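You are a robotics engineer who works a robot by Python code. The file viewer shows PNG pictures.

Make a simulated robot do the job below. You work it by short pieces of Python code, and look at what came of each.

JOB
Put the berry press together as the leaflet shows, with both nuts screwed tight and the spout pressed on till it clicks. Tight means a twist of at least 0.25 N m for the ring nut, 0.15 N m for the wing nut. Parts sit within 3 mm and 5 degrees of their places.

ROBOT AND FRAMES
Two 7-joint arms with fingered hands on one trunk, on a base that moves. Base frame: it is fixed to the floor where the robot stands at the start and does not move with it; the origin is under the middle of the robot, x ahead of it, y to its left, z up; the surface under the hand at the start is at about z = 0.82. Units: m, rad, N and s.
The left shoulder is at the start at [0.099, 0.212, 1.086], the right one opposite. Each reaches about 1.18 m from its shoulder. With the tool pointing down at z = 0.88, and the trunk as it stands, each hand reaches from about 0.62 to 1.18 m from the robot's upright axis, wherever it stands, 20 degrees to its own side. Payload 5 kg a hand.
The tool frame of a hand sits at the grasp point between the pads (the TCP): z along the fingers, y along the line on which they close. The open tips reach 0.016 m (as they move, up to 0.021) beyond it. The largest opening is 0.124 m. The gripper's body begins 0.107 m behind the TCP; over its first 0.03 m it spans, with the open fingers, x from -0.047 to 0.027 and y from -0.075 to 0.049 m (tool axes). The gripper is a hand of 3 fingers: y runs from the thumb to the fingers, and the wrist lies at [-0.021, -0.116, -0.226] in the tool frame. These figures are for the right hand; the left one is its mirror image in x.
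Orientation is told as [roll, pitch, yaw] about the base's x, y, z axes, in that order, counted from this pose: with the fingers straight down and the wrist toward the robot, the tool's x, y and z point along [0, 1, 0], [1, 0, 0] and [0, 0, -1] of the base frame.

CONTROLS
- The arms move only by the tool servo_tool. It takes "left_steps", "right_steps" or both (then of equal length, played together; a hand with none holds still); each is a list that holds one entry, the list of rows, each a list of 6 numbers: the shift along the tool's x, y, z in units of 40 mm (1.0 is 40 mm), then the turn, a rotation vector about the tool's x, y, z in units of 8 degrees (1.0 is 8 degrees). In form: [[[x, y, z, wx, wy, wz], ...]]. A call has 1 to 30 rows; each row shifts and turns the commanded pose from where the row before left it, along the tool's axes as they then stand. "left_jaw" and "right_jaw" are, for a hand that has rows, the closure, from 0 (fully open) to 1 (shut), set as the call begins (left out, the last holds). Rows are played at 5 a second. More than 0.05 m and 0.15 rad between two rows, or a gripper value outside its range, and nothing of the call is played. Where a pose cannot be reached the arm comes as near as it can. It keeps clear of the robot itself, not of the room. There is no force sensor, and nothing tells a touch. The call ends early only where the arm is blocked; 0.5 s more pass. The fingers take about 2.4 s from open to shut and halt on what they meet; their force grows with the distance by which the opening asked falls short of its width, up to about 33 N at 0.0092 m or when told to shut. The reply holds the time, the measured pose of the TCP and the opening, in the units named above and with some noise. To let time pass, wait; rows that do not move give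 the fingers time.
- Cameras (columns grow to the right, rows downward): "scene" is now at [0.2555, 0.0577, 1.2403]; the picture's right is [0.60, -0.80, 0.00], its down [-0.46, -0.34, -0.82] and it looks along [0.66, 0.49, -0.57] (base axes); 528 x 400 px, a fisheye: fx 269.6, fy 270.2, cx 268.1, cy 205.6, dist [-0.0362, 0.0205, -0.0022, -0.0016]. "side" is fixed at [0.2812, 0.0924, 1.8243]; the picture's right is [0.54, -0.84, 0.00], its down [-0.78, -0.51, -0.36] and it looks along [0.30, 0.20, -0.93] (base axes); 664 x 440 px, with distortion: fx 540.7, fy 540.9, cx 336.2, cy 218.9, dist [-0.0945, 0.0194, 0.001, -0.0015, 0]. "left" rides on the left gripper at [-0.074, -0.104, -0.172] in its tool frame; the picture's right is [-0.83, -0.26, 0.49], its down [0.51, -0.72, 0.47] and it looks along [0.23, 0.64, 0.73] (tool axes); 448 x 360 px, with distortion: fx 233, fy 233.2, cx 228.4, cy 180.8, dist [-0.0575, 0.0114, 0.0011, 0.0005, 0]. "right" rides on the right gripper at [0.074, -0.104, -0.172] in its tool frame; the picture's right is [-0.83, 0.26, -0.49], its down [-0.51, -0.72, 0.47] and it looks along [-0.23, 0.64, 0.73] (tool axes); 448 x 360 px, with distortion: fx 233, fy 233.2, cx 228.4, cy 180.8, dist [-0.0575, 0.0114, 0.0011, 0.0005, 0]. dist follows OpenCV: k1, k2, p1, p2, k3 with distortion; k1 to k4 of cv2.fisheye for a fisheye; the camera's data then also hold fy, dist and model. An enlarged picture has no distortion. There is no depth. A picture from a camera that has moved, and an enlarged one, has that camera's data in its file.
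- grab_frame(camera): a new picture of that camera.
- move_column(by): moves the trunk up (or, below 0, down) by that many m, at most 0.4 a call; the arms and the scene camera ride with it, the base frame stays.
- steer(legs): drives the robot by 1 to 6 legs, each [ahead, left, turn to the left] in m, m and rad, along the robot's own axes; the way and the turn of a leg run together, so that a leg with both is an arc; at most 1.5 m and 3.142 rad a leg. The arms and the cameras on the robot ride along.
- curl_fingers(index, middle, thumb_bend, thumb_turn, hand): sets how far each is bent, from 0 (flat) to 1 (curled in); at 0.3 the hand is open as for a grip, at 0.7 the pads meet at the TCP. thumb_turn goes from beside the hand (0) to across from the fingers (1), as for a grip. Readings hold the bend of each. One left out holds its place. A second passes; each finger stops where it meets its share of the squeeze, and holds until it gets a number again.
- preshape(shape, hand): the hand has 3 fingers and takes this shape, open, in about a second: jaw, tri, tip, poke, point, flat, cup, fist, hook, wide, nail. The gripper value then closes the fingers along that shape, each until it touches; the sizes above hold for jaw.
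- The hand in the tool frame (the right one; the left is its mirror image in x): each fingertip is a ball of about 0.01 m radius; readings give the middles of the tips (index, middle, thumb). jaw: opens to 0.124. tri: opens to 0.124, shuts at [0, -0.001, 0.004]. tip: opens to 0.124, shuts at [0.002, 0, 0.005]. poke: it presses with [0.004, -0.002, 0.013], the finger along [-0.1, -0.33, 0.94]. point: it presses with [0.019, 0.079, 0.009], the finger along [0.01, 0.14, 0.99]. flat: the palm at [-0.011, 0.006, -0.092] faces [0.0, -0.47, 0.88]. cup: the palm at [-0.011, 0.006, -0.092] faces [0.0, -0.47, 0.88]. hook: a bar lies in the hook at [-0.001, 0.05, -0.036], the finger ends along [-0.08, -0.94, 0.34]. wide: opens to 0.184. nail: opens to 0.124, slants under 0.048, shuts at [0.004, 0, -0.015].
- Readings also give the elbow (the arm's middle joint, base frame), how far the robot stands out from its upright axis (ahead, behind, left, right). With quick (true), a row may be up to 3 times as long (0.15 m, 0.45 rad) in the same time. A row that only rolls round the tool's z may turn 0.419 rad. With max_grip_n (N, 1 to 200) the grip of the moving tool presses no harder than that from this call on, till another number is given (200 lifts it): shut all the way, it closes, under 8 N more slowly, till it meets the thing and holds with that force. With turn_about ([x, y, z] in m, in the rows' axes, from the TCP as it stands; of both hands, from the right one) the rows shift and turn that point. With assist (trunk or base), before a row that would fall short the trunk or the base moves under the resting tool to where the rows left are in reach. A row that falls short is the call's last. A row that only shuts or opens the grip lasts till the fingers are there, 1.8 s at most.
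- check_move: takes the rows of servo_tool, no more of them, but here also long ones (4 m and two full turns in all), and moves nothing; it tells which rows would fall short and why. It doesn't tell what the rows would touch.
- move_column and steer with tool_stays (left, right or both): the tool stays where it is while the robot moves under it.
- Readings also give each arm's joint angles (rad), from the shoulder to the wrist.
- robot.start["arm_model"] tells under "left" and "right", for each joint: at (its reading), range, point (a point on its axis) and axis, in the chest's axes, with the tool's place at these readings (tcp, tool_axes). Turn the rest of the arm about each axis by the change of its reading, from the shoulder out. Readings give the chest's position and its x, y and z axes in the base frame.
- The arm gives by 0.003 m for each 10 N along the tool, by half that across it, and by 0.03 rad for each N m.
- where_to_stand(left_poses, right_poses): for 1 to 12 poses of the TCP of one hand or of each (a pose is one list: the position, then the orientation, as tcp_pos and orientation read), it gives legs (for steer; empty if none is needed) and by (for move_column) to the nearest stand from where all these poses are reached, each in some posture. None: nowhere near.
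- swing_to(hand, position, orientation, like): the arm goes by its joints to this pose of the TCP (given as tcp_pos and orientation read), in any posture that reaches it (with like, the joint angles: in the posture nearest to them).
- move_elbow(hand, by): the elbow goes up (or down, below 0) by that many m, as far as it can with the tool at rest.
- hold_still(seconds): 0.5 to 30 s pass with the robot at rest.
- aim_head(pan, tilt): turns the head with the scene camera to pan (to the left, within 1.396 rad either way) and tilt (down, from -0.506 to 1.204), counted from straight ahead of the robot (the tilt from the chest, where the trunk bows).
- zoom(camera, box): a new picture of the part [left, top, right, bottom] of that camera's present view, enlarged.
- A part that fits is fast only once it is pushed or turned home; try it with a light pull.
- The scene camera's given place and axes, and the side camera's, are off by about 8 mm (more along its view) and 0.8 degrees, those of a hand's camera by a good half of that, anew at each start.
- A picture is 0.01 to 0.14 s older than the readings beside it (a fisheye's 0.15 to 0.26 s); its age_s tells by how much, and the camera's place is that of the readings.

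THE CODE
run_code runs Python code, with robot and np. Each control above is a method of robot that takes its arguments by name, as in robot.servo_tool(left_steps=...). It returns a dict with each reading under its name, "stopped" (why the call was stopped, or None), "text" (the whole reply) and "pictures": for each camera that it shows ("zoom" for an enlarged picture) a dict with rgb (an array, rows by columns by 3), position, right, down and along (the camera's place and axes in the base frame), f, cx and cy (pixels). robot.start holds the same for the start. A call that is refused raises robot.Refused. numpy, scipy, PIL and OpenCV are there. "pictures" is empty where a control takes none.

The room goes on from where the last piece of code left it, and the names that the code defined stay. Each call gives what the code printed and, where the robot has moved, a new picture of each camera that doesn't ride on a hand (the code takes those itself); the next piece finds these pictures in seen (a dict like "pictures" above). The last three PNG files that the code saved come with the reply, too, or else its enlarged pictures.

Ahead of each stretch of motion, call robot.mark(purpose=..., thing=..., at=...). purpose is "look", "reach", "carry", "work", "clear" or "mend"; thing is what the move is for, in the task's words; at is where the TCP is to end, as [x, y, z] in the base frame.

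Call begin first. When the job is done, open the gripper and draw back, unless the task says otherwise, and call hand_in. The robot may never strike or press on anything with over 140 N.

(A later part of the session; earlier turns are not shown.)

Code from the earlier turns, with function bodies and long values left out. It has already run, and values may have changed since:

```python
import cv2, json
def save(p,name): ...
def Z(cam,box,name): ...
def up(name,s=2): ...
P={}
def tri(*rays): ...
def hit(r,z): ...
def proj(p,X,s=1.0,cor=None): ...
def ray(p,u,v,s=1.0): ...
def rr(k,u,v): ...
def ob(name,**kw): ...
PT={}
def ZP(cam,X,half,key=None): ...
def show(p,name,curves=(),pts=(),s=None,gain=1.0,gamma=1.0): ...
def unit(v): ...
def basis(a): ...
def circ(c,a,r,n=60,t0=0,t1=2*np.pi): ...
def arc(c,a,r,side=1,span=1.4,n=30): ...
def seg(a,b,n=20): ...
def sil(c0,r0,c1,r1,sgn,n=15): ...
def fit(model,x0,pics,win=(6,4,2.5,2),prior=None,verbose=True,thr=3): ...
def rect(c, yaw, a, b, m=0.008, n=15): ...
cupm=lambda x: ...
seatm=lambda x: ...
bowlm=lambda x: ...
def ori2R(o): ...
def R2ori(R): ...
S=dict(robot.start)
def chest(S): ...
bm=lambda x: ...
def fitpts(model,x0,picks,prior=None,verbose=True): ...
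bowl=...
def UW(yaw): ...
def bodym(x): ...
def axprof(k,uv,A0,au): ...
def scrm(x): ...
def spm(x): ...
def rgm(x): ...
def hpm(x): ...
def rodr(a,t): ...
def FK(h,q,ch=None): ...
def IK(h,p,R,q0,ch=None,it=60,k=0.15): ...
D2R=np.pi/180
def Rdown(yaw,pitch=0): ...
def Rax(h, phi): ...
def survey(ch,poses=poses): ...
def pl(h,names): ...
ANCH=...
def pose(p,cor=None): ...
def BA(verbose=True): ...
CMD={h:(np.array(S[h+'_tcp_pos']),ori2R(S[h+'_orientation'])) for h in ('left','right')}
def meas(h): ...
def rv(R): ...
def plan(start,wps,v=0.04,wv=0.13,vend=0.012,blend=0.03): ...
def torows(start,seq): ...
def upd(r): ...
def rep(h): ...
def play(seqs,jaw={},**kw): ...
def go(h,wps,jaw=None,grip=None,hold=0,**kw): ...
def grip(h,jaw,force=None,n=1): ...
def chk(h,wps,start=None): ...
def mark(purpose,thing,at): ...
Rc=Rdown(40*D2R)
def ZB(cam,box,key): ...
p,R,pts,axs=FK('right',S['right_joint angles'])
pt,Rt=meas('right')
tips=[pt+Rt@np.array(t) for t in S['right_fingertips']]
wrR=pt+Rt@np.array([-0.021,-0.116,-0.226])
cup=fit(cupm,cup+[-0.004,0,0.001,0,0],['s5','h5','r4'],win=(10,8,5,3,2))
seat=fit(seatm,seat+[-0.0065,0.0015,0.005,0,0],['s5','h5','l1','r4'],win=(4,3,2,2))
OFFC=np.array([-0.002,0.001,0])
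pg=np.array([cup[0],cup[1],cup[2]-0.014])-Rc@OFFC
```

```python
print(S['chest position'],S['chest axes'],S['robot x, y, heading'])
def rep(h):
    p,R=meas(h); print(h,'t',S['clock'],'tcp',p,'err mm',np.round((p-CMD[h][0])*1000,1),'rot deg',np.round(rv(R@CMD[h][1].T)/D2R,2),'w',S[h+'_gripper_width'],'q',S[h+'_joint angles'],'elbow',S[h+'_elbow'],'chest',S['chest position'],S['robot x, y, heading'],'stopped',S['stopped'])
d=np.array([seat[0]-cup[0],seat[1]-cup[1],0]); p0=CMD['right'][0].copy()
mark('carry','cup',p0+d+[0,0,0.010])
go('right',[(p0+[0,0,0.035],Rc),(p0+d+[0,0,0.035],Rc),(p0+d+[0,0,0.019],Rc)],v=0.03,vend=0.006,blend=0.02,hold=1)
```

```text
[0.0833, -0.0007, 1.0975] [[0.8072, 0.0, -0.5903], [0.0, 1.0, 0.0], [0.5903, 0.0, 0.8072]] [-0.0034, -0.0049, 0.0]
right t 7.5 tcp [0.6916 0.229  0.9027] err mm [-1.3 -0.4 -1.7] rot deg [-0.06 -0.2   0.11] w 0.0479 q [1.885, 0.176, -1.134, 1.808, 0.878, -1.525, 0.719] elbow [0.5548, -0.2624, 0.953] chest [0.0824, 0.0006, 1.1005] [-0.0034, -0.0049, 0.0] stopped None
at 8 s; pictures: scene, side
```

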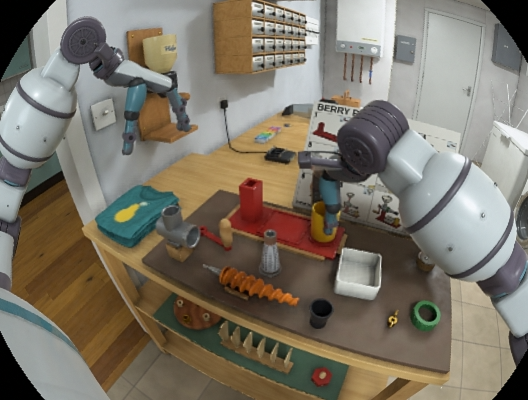

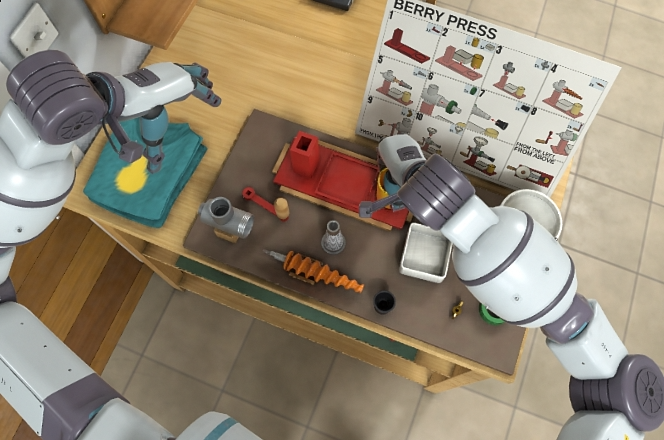

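```python
c1=cup.copy(); c1[:3]+=d+[0,0,0.019]; c1[4]+=0.019
ZB('right',[110,120,330,300],'r6'); ZP('scene',c1[:3]-[0,0,0.04],0.06,'h16'); ZP('side',c1[:3]-[0,0,0.03],0.066,'s16')
for k,n in (('r6','a.png'),('h16','b.png'),('s16','c.png')): show(k,n,cupm(c1)+seatm(seat))
print(P['h16']['position'],P['h16']['along'],P['h1']['position'],P['h1']['along'])
```

```text
[0.2551 0.0578 1.2413] [ 0.6587  0.4887 -0.5721] [0.2555 0.0577 1.2403] [ 0.6586  0.4887 -0.5722]
at 8 s; pictures: a.png, b.png, c.png
```

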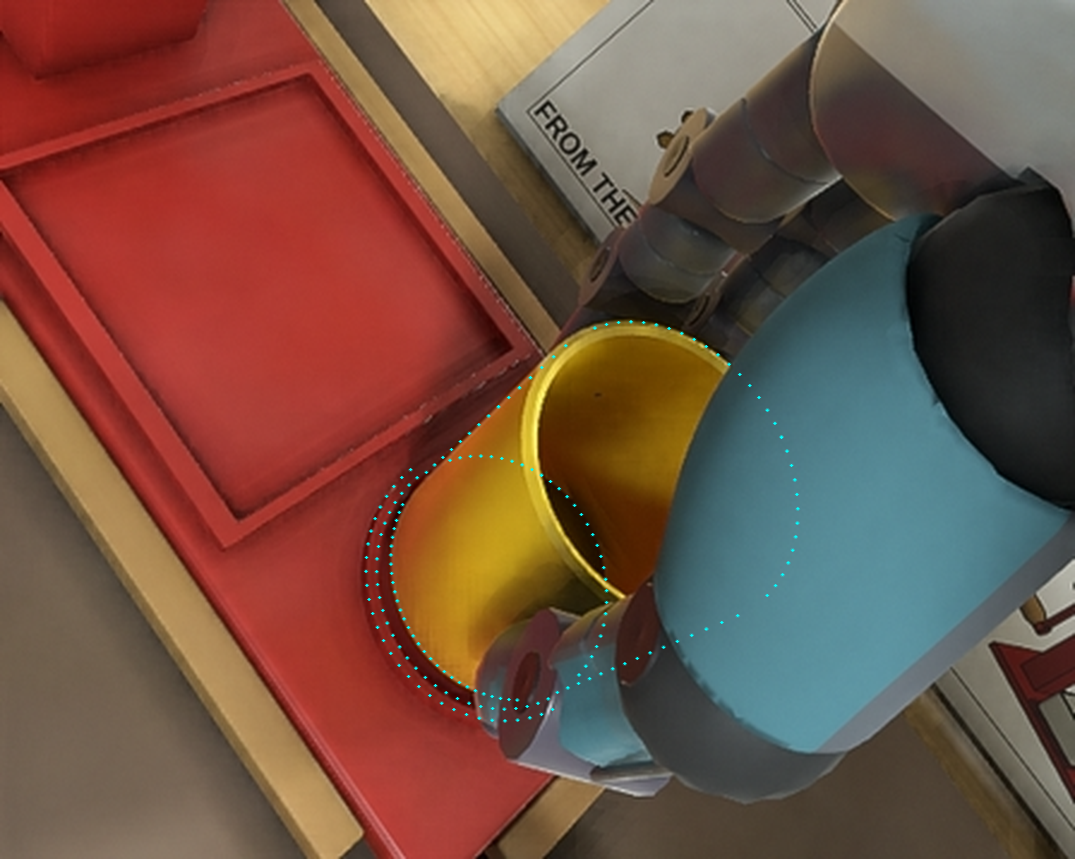

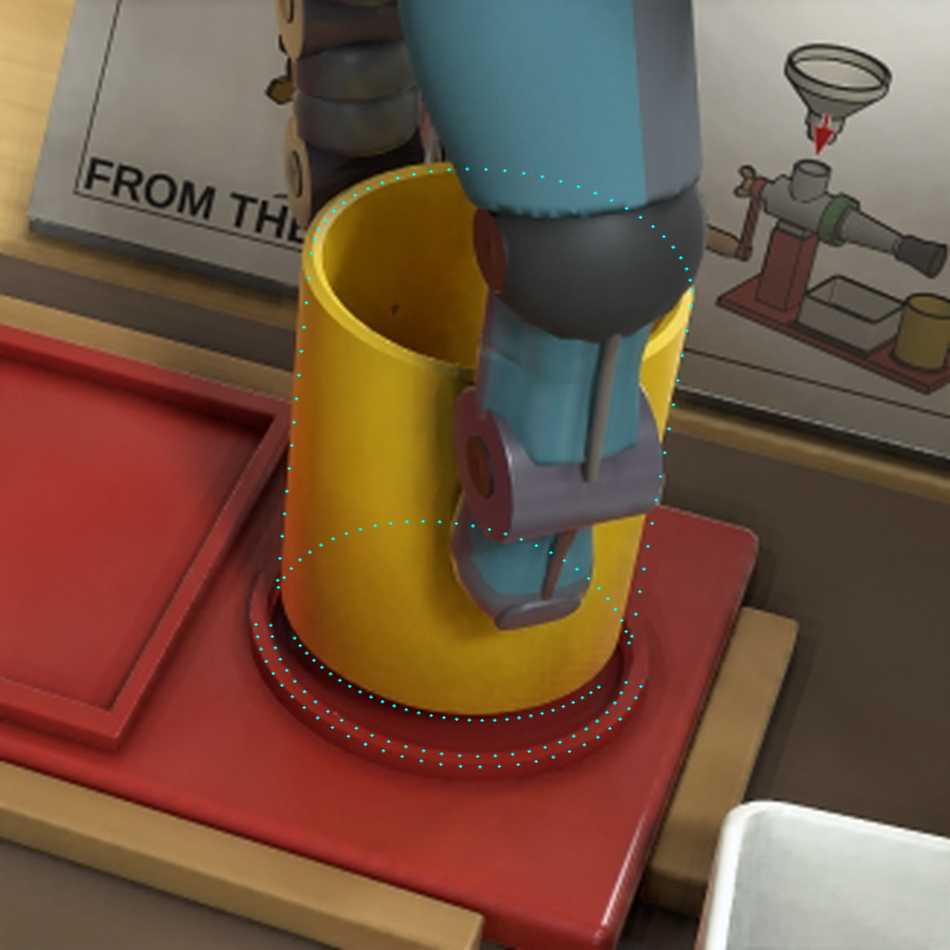

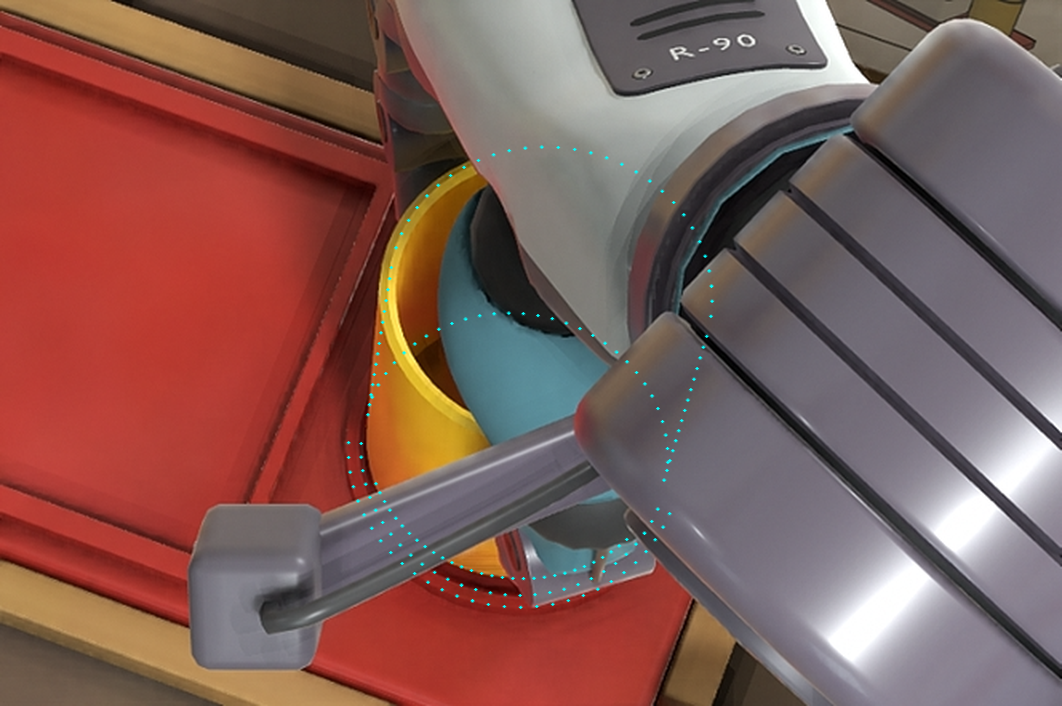

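```python
MOUNT={}
for h in ('left','right'):
    g=P[h+'0']; Rt_=ori2R(robot.start[h+'_orientation']); Uu,_,Vt=np.linalg.svd(np.array([g['right'],g['down'],g['along']],float).T)
    MOUNT[h]=(Rt_.T@(np.array(g['position'])-np.array(robot.start[h+'_tcp_pos'])),Rt_.T@Uu@Vt); print(MOUNT[h][0])
def tool_of(p,h):
    Uu,_,Vt=np.linalg.svd(np.array([p['right'],p['down'],p['along']],float).T); R=Uu@Vt@MOUNT[h][1].T
    return np.array(p['position'])-R@MOUNT[h][0],R
def now(h,pr=True):
    p,R=tool_of(robot.grab_frame(camera=h)['pictures'][h],h)
    if pr: print('now',h,p,'err mm',np.round((p-CMD[h][0])*1000,1),'rot deg',np.round(rv(R@CMD[h][1].T)/D2R,2))
    return p,R
now('right')
p1=CMD['right'][0]+[0.0003,-0.0005,-0.0105]
go('right',[(p1,Rc)],v=0.005,vend=0.003,hold=1)
mark('clear','cup',p1+[0,0,0.06])
grip('right',0.35)
bowl=fitpts(lambda x:rect(x[:3],x[3],x[4],x[5],0.002),bowl+[-0.006,0.002,0.003,0,0,0],
 {'s6':[(450,67),(750,143),(803,250),(743,550),(340,533),(660,615),(358,110),(277,470)],'h6':[(310,165),(620,233),(710,330),(720,560),(260,537),(640,636),(230,220),(192,470)]})
tray=fit(lambda x:rect(x[:3],x[3],x[4],x[5])+rect(x[:3],x[3],x[4]-x[6],x[5]-x[6]),[*((PT['tray_FL']+PT['tray_BR'])/2),0.2,0.1027,0.0964,0.0075],['s1','h2','l1','r3'],win=(3,2,1.5))
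Rb=Rdown(bowl[3]+np.pi/2)
pb=np.array([bowl[0],bowl[1],bowl[2]-0.010])-Rb@np.array([-0.002,0,0])
go('right',[(p1+[0,0,0.06],Rc)],v=0.03,vend=0.03)
mark('reach','bowl',pb)
go('right',[(pb+[0,0,0.075],Rb),(pb+[0,0,0.05],Rb)],jaw=0.08)
```

```text
[-0.0744 -0.1051 -0.1706]
[ 0.0725 -0.1046 -0.1704]
now right [0.691  0.2306 0.9051] err mm [-1.9  1.2  0.7] rot deg [ 0.07 -0.27  0.04]
right t 8.4 tcp [0.692  0.2276 0.8939] err mm [-1.2 -1.3 -0. ] rot deg [-0.13 -0.11  0.11] w 0.0481 q [1.873, 0.182, -1.14, 1.808, 0.867, -1.517, 0.717] elbow [0.5538, -0.2687, 0.9473] chest [0.0824, 0.0004, 1.1005] [-0.0034, -0.0049, 0.0] stopped None
right t 10.0 tcp [0.6921 0.2276 0.8934] err mm [-1.1 -1.3 -0.5] rot deg [-0.06 -0.2   0.11] w 0.0813 q [1.873, 0.182, -1.14, 1.808, 0.867, -1.515, 0.717] elbow [0.5538, -0.2687, 0.9473] chest [0.0825, 0.0005, 1.1004] [-0.0034, -0.0049, 0.0] stopped None
tips [[0.008, 0.0501, 0.0047], [-0.0159, 0.0499, 0.0049], [0.0003, -0.0507, 0.0039]] [0.44, 0.44, 0.44, 0.99]
fitpts [0.6283 0.1125 0.8684 0.3057 0.0845 0.093 ] res [-0.4  1.4 -0.1  0.9 -0.6 -0.5 -2.   1.6 -1.5  0.  -0.3 -0.4 -1.1  2.3 -0.   0.3]
fit [0.6775 0.32   0.8449 0.19   0.1043 0.098  0.0098] med res 0.39 n 411
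right t 11.1 tcp [0.6932 0.2281 0.9546] err mm [ 0.  -0.8  0.7] rot deg [-0.06 -0.2   0.11] w 0.0813 q [1.951, 0.159, -1.091, 1.789, 0.939, -1.574, 0.716] elbow [0.5651, -0.2579, 0.9832] chest [0.0828, 0.0002, 1.0982] [-0.0034, -0.0049, 0.0] stopped None
right t 13.7 tcp [0.6267 0.11   0.9076] err mm [ 0.3 -1.9 -0.8] rot deg [0.02 0.13 0.03] w 0.1148 q [1.805, 0.367, -0.969, 1.815, 1.637, -1.529, -0.534] elbow [0.5264, -0.3551, 0.9302] chest [0.0814, 0.0002, 1.0982] [-0.0034, -0.0049, 0.0] stopped None
at 14 s; pictures: scene, side
```

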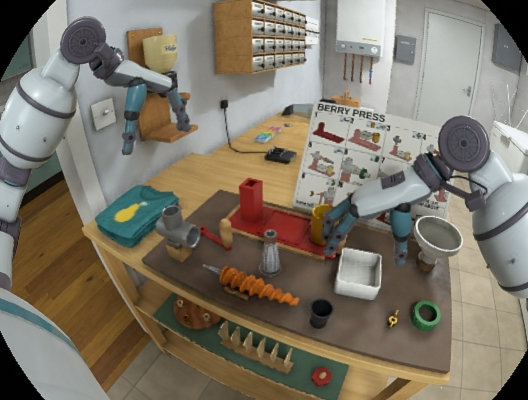

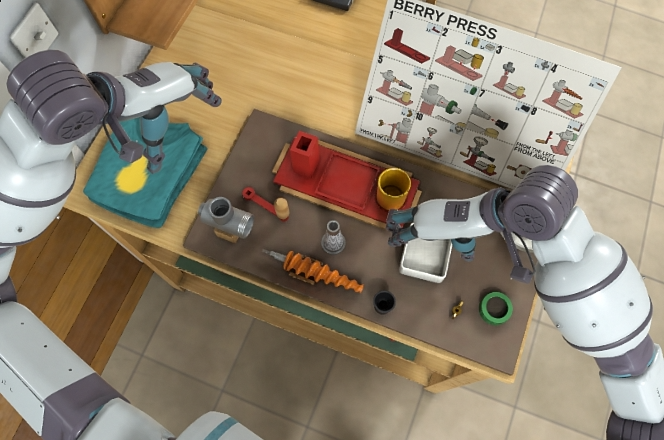

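```python
now('right')
ZB('right',[60,100,350,340],'r7'); show('r7','a.png',bowlm(bowl),pts=[PT[n] for n in PT])
ZP('scene',[seat[0],seat[1],0.87],0.06,'h17'); c2=cup.copy(); c2[:2]=seat[:2]; c2[2]+=0.01; c2[4]+=0.01
show('h17','b.png',cupm(c2)+seatm(seat))
```

```text
now right [0.6245 0.11   0.9081] err mm [-1.9 -1.9 -0.3] rot deg [-0.03  0.15  0.13]
at 14 s; pictures: a.png, b.png
```

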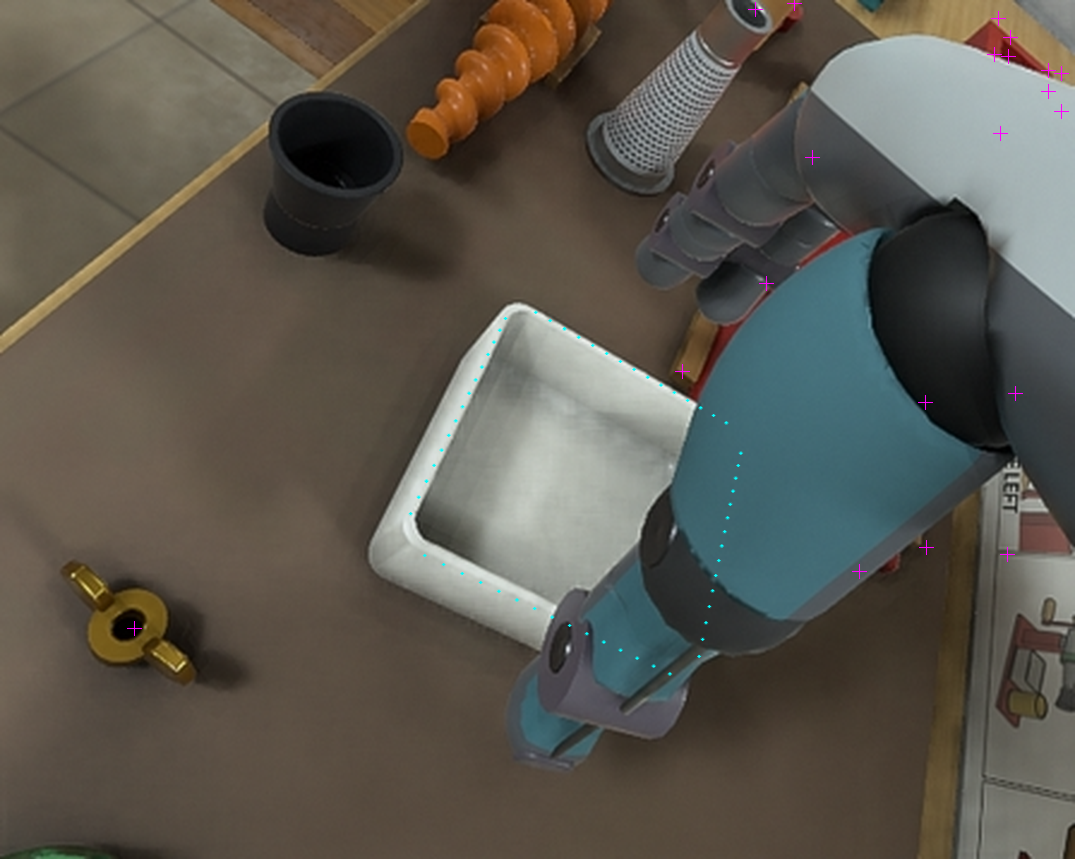

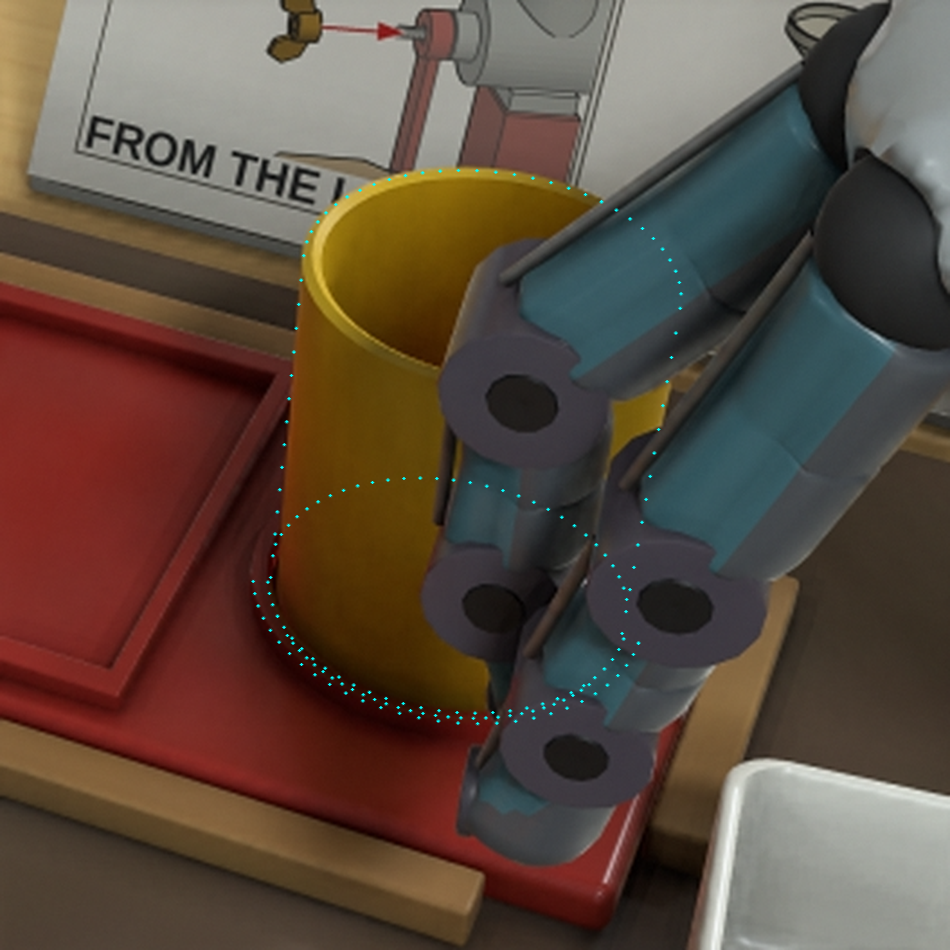

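```python
def shift(a,b):
    g=lambda p:cv2.cvtColor(np.asarray(p['rgb']).astype(np.uint8),cv2.COLOR_RGB2GRAY).astype(np.float32)
    A,B=g(a),g(b); return cv2.phaseCorrelate(A,B,cv2.createHanningWindow(A.shape[::-1],cv2.CV_32F))
p=ZB('scene',[150,170,270,280],'tmp'); print(shift(P['h1'],p),p['position'],p['along'],P['h1']['position'],P['h1']['along'],p['f'],p['cx'],P['h1']['cx'])
p=ZB('side',[185,120,365,240],'tmp'); print(shift(P['s1'],p))
ch0=chest(robot.start)
for q,rd in (([1.934, 0.318, -1.04, 1.791, 1.012, -1.52, 0.576],[0.744,0.1375,0.955]),([1.848, 0.342, -1.091, 1.824, 0.935, -1.452, 0.59],pg),([1.885, 0.176, -1.134, 1.808, 0.878, -1.525, 0.719],p0+d+[0,0,0.019]),([1.873, 0.182, -1.14, 1.808, 0.867, -1.517, 0.717],p1),([1.951, 0.159, -1.091, 1.789, 0.939, -1.574, 0.716],p1+[0,0,0.06]),(S['right_joint angles'],CMD['right'][0])):
    print('FK-cmd mm',np.round((FK('right',q,ch0)[0]-rd)*1000,1))
```

```text
((0.38620388260295613, 0.8769687338030963), 0.9336446595159251) [0.2556 0.0575 1.2406] [ 0.6585  0.4888 -0.5721] [0.2555 0.0577 1.2403] [ 0.6586  0.4887 -0.5722] 1068.1 519.9 519.9
((0.49124866384414645, -0.006077715538850725), 0.9701482913170332)
FK-cmd mm [ 0.1 -1.4 -1.3]
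FK-cmd mm [-0.8 -1.8 -0.2]
FK-cmd mm [-1.3 -0.4 -2.3]
FK-cmd mm [ 0.5 -2.3 -1.4]
FK-cmd mm [ 0.3 -1.2  0.1]
FK-cmd mm [-0.2 -2.6 -1.5]
at 14 s; pictures: 100_zoom.png, 101_zoom.png
```

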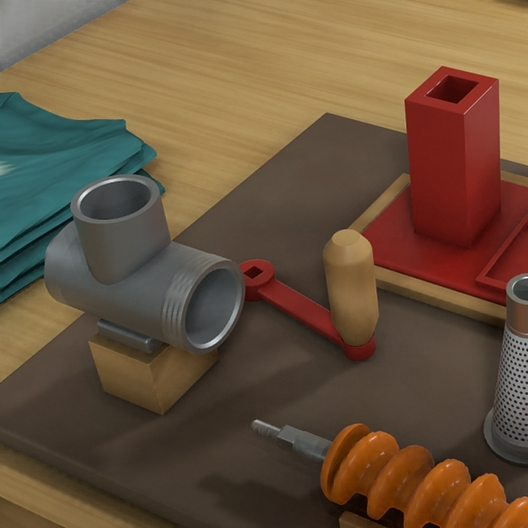

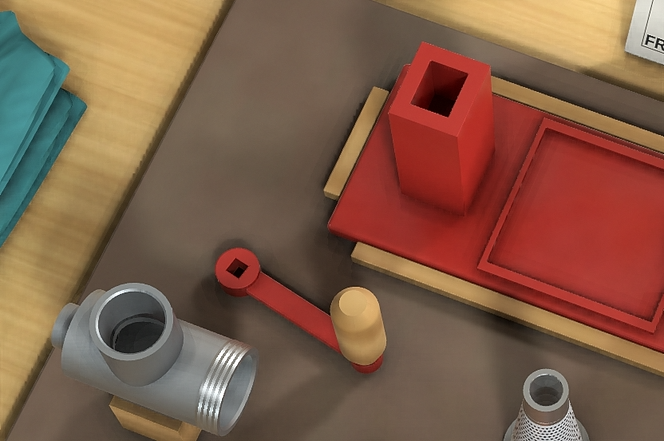

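```python
MOUNT['left']=(np.array([-0.074,-0.104,-0.172]),MOUNT['left'][1]); MOUNT['right']=(np.array([0.074,-0.104,-0.172]),MOUNT['right'][1])
for h in ('left','right'):
    dlt=tool_of(P[h+'0'],h)[0]-np.array(robot.start[h+'_tcp_pos']); CMD[h]=(CMD[h][0]+dlt,CMD[h][1]); now(h)
ob('wing',r7=(128,625)); ob('spout_top',r7=(334,144),s9=(111,321),h9=(72,284)); ob('aug_end',r7=(428,137),s8=(971,535),h8=(855,568)); ob('post_FL',r7=(996,20))
ZB('right',[0,0,448,360],'r8')
BA(['post_FL','tray_FR','matFL','discL','discR','idxR','wing','spout_top','aug_end'])
BP={'s6':[(450,67),(750,143),(803,250),(743,550),(340,533),(660,615),(358,110),(277,470)],'h6':[(310,165),(620,233),(710,330),(720,560),(260,537),(640,636),(230,220),(192,470)],'r7':[(545,313),(690,399)]}
bowl=fitpts(lambda x:rect(x[:3],x[3],x[4],x[5],0.002),bowl,BP)
show('r8','a.png',bowlm(bowl),pts=[PT[n] for n in PT])
```

```text
now left [0.5185 0.53   1.077 ] err mm [ 0.1 -0.2  0.1] rot deg [ 0.  0. -0.]
now right [0.6261 0.1098 0.9065] err mm [ 0.3 -0.5 -0.3] rot deg [-0.03  0.15  0.13]
post_FL [0.6365 0.4197 0.9371] [0.0008 0.0009 0.0008] {'s1': 0.2, 'h1': 0.2, 'l1': 0.2, 'r3': 0.2, 'r7': 0.7}
tray_FR [0.6405 0.2595 0.8446] [0.0006 0.0007 0.001 ] {'s2': 1.3, 'h2': 0.1, 'l1': 2.1, 'r3': 0.5, 'r4': 0.3}
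discL [0.391  0.5123 1.2948] [0.0009 0.0015 0.0009] {'s11': 0.2, 'h12': 0.2}
matFL [0.3946 0.5188 0.8313] [0.001  0.0015 0.0011] {'s7': 0.5, 'h7': 0.6, 'l2': 0.8}
wing [0.5651 0.0102 0.841 ] [0.0005 0.0005 0.0013] {'s9': 0.4, 'h9': 0.6, 'r7': 0.4}
discR [0.6294 0.0611 1.1644] [0.0008 0.0006 0.0008] {'h13': 0.3, 's13': 0.1}
idxR [0.78   0.1792 0.9485] [0.0007 0.0005 0.0008] {'r4': 0.4, 'h14': 0.3, 's13': 0.6}
spout_top [0.5003 0.1302 0.8745] [0.0005 0.0006 0.0011] {'r7': 1.5, 's9': 0.1, 'h9': 0.8}
aug_end [0.5046 0.1782 0.8499] [0.0005 0.0007 0.0011] {'r7': 0.3, 's8': 0.4, 'h8': 0.7}
side [ 0.0059 -0.0042  0.0002 -0.0082 -0.0037  0.0071] [0.0019 0.002  0.0017 0.002  0.0018 0.0021]
scene [ 0.0036 -0.0009 -0.002   0.0066 -0.0037  0.0104] [0.0013 0.0011 0.0008 0.0019 0.0022 0.0016]
left [-0.0012  0.0014 -0.0046  0.0021  0.0023  0.009 ] [0.0014 0.0011 0.0011 0.0024 0.0025 0.0024]
right [-0.0011  0.0041 -0.0021 -0.0002 -0.006   0.0045] [0.0007 0.0009 0.0007 0.0027 0.002  0.002 ]
fitpts [0.628  0.1119 0.8687 0.3043 0.0847 0.0931] res [-1.1  0.7  0.1  1.1 -1.4 -1.4 -1.5  2.2 -0.4  1.  -0.6 -0.6 -0.1  3.2  0.6  1.1 -3.7 -2.2]
at 14 s; pictures: a.png
```

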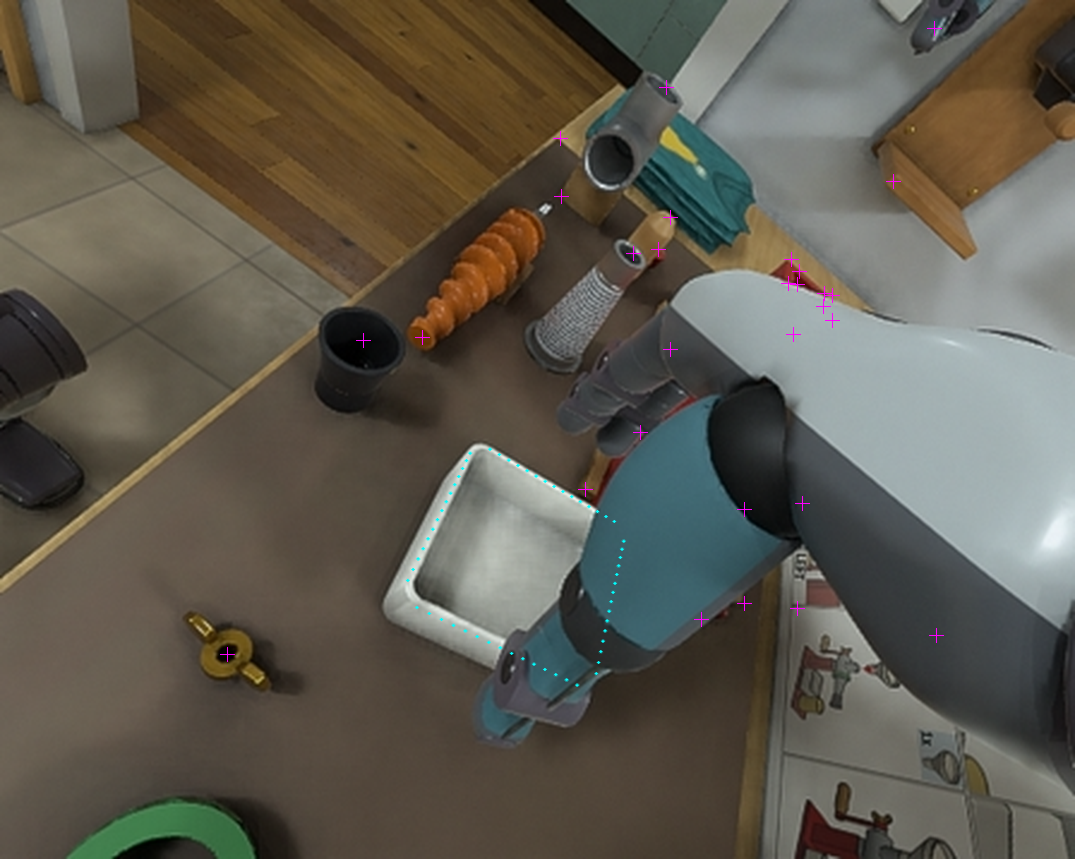

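```python
Rb=Rdown(bowl[3]+np.pi/2); pb=np.array([bowl[0],bowl[1],0.862])-Rb@np.array([-0.002,0,0])
mark('reach','bowl',pb)
go('right',[(pb+[0,0,0.025],Rb),(pb,Rb)],v=0.02)
grip('right',1.0,14)
```

```text
right t 14.7 tcp [0.6251 0.1119 0.8631] err mm [-1.   0.6  1.1] rot deg [-0.12  0.2  -0.  ] w 0.1148 q [1.747, 0.375, -0.995, 1.819, 1.59, -1.496, -0.565] elbow [0.5143, -0.3602, 0.9021] chest [0.0814, 0.0002, 1.0982] [-0.0034, -0.0049, 0.0] stopped None
right t 16.6 tcp [0.6249 0.1119 0.8633] err mm [-1.2  0.6  1.3] rot deg [-0.09  0.09 -0.  ] w 0.0844 q [1.747, 0.377, -0.995, 1.82, 1.588, -1.496, -0.565] elbow [0.5181, -0.3585, 0.9058] chest [0.0812, 0.0004, 1.0982] [-0.0034, -0.0049, 0.0] stopped None
tips [[0.0083, 0.0484, 0.0059], [-0.0162, 0.0494, 0.0047], [-0.0005, -0.0538, 0.0049]] [0.44, 0.44, 0.42, 0.99]
at 17 s; pictures: scene, side
```

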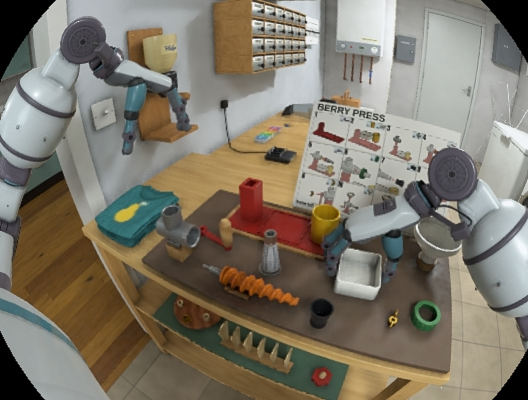

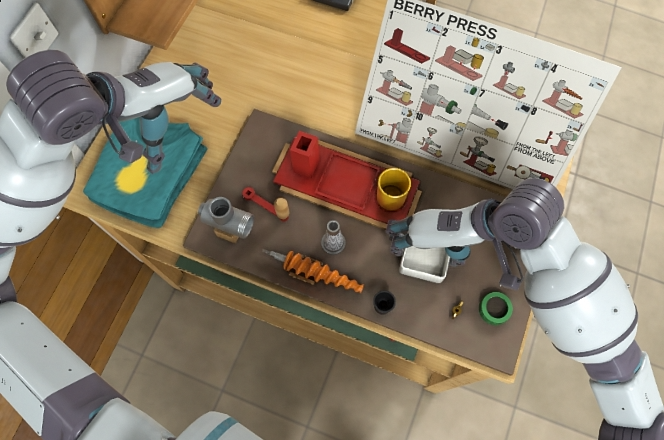

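```python
pn,Rn=now('right')
ZP('side',[0.628,0.112,0.85],0.066,'s18'); ZP('scene',[0.628,0.112,0.85],0.075,'h18')
show('s18','a.png',bowlm(bowl)); show('h18','b.png',bowlm(bowl))
ZP('side',[0.677,0.32,0.84],0.07,'s19'); show('s19','c.png')
```

```text
now right [0.625  0.1114 0.8634] err mm [-1.1  0.1  1.4] rot deg [0.02 0.15 0.21]
at 17 s; pictures: a.png, b.png, c.png
```

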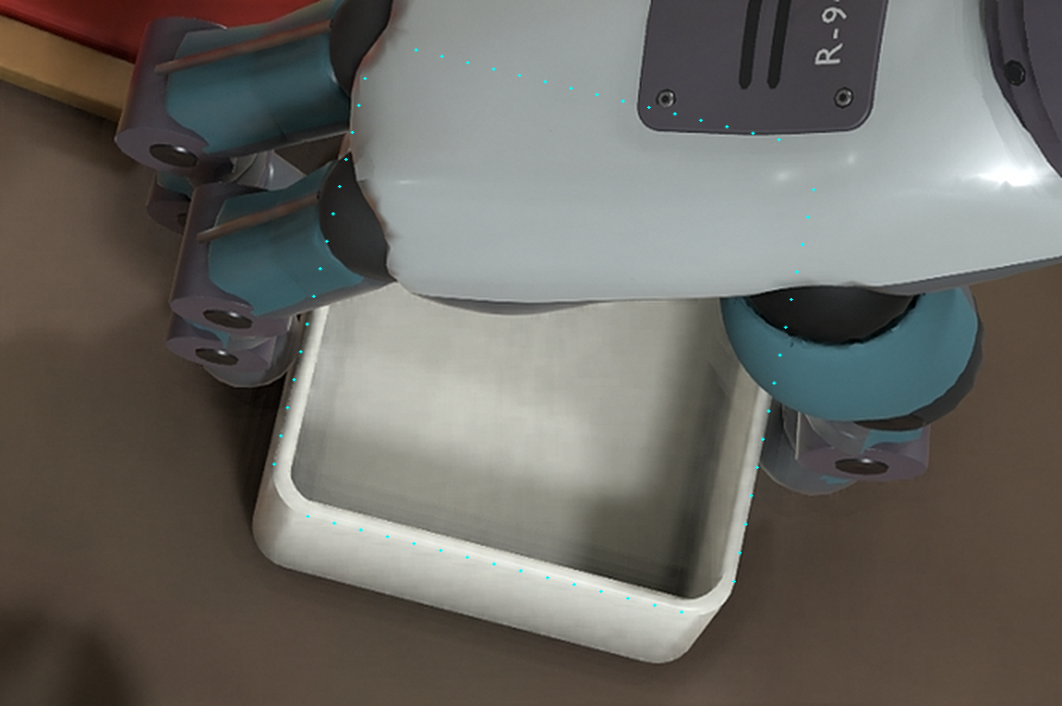

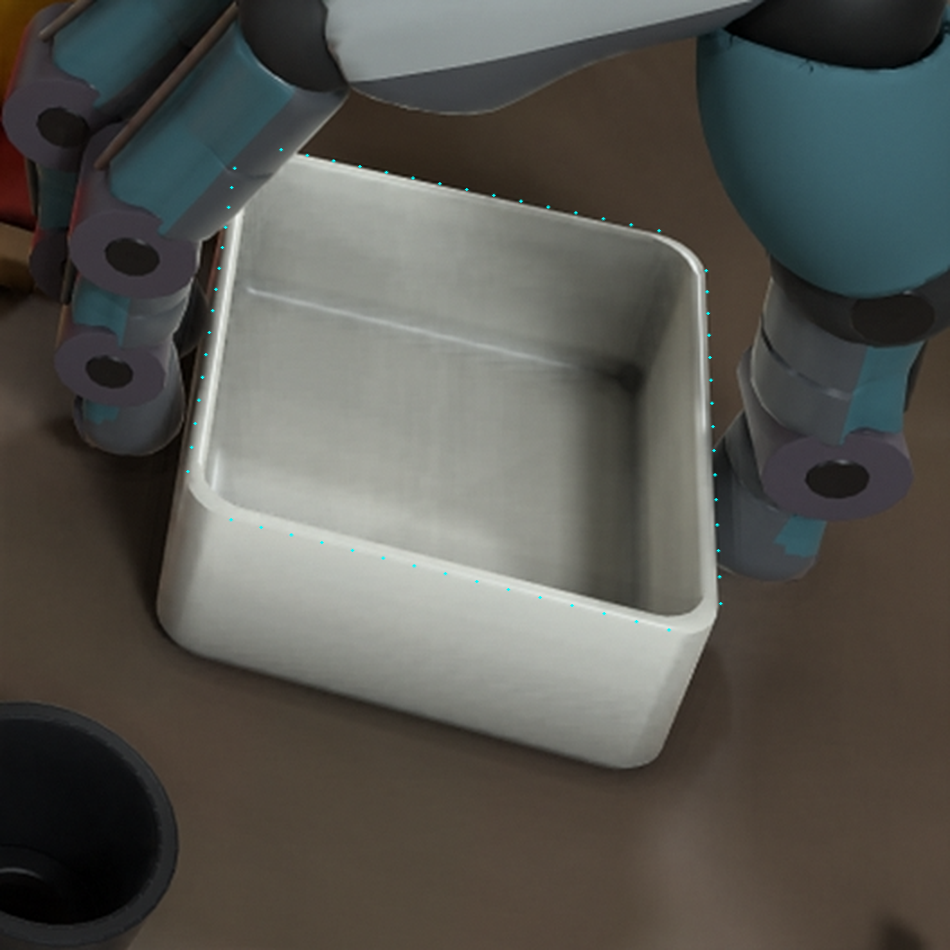

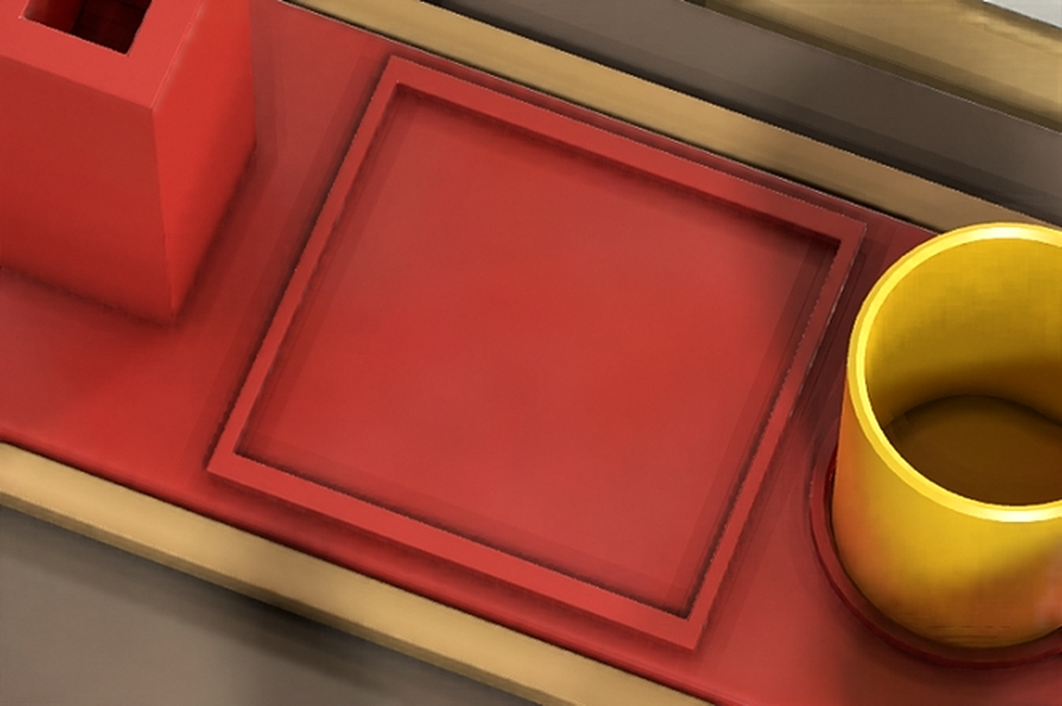

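```python
zt=np.mean([PT[n][2] for n in ('tray_FL','tray_FR','tray_BR')])
TC=np.array([hit(rr('s19',*uv),zt) for uv in [(398,83),(841,241),(688,618),(235,452)]]); print(TC,TC.mean(0))
tu=unit(TC[1]-TC[0]+TC[2]-TC[3]); tw=unit(TC[0]-TC[3]+TC[1]-TC[2]); print(np.arctan2(tu[0],-tu[1]),np.arctan2(tw[1],tw[0]),np.linalg.norm(TC[1]-TC[0]),np.linalg.norm(TC[2]-TC[1]))
PC=np.mean([PT[n] for n in ('post_FL','post_FR','post_BL','post_BR')],0); SK=np.mean([PT[n] for n in ('sock_FL','sock_FR','sock_BL','sock_BR')],0); print(PC,SK)
seat=fit(seatm,seat,['s5','h5','l1','r4'],win=(3,2,2)); dd=seat[:2]-PC[:2]; print('yaw from post-seat',np.arctan2(dd[0],-dd[1]))
YAW=float(np.arctan2(dd[0],-dd[1])); U,W=UW(YAW)
bt=Rn.T@(bowl[:3]-pn); print('bowl in tool',bt)
Rp=Rdown(YAW); Tc=TC.mean(0)
pp=np.array([Tc[0],Tc[1],bowl[2]+0.011])-Rp@bt; print(pp)
mark('carry','bowl',pp)
go('right',[(pb+[0,0,0.115],Rdown(bowl[3]+np.pi/2-0.15)),(pp+[0,0,0.105],Rdown(YAW+0.05)),(pp+[0,0,0.06],Rp),(pp+[0,0,0.009],Rp)],vend=0.005,blend=0.025,hold=1)
```

```text
[[0.7121 0.3742 0.8447]
 [0.7297 0.2802 0.8447]
 [0.6441 0.2635 0.8447]
 [0.6263 0.3574 0.8447]] [0.678  0.3188 0.8447]
0.18623140538842242 0.19267821563930002 0.09557899105380203 0.08723776656843797
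[0.6618 0.4054 0.937 ] [0.6616 0.4057 0.9371]
fit [0.6954 0.2281 0.8429 0.0326 0.0301] med res 0.43 n 337
yaw from post-seat 0.18721113641664694
bowl in tool [-0.003  -0.0004 -0.0053]
[0.6779 0.3219 0.8744]
right t 21.1 tcp [0.6768 0.3221 0.8828] err mm [-1.1  0.2 -0.6] rot deg [0.   0.   0.16] w 0.0786 q [2.197, -0.026, -1.513, 1.646, 0.927, -1.564, 1.464] elbow [0.5771, -0.1622, 1.0826] chest [0.0828, 0.0007, 1.0965] [-0.0034, -0.0049, 0.0] stopped None
at 21 s; pictures: scene, side
```

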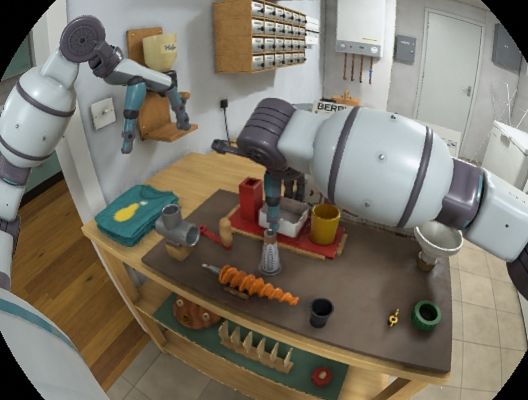

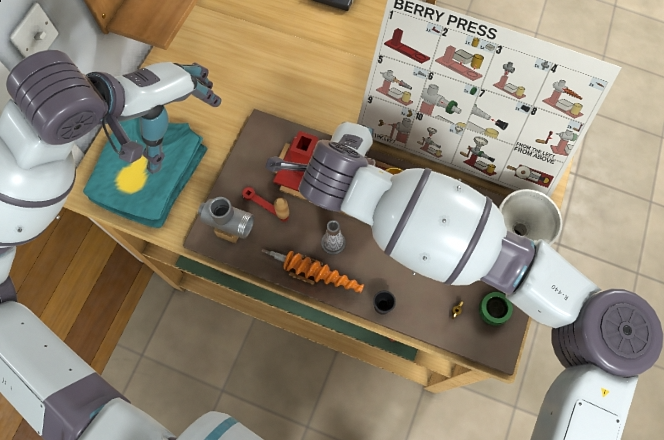

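```python
pn,Rn=now('right')
ZP('side',Tc+[0,0,0.02],0.07,'s20'); ZP('scene',Tc+[0,0,0.02],0.075,'h20'); ZB('right',[90,110,330,330],'r20')
tgt=rect([Tc[0],Tc[1],bowl[2]+0.020],YAW,bowl[5],bowl[4])+[seg(TC[i],TC[(i+1)%4],30) for i in range(4)]
show('s20','a.png',tgt); show('h20','b.png',tgt); show('r20','c.png',tgt)
```

```text
now right [0.676  0.3224 0.882 ] err mm [-1.9  0.5 -1.4] rot deg [0.1  0.   0.21]
at 21 s; pictures: a.png, b.png, c.png
```

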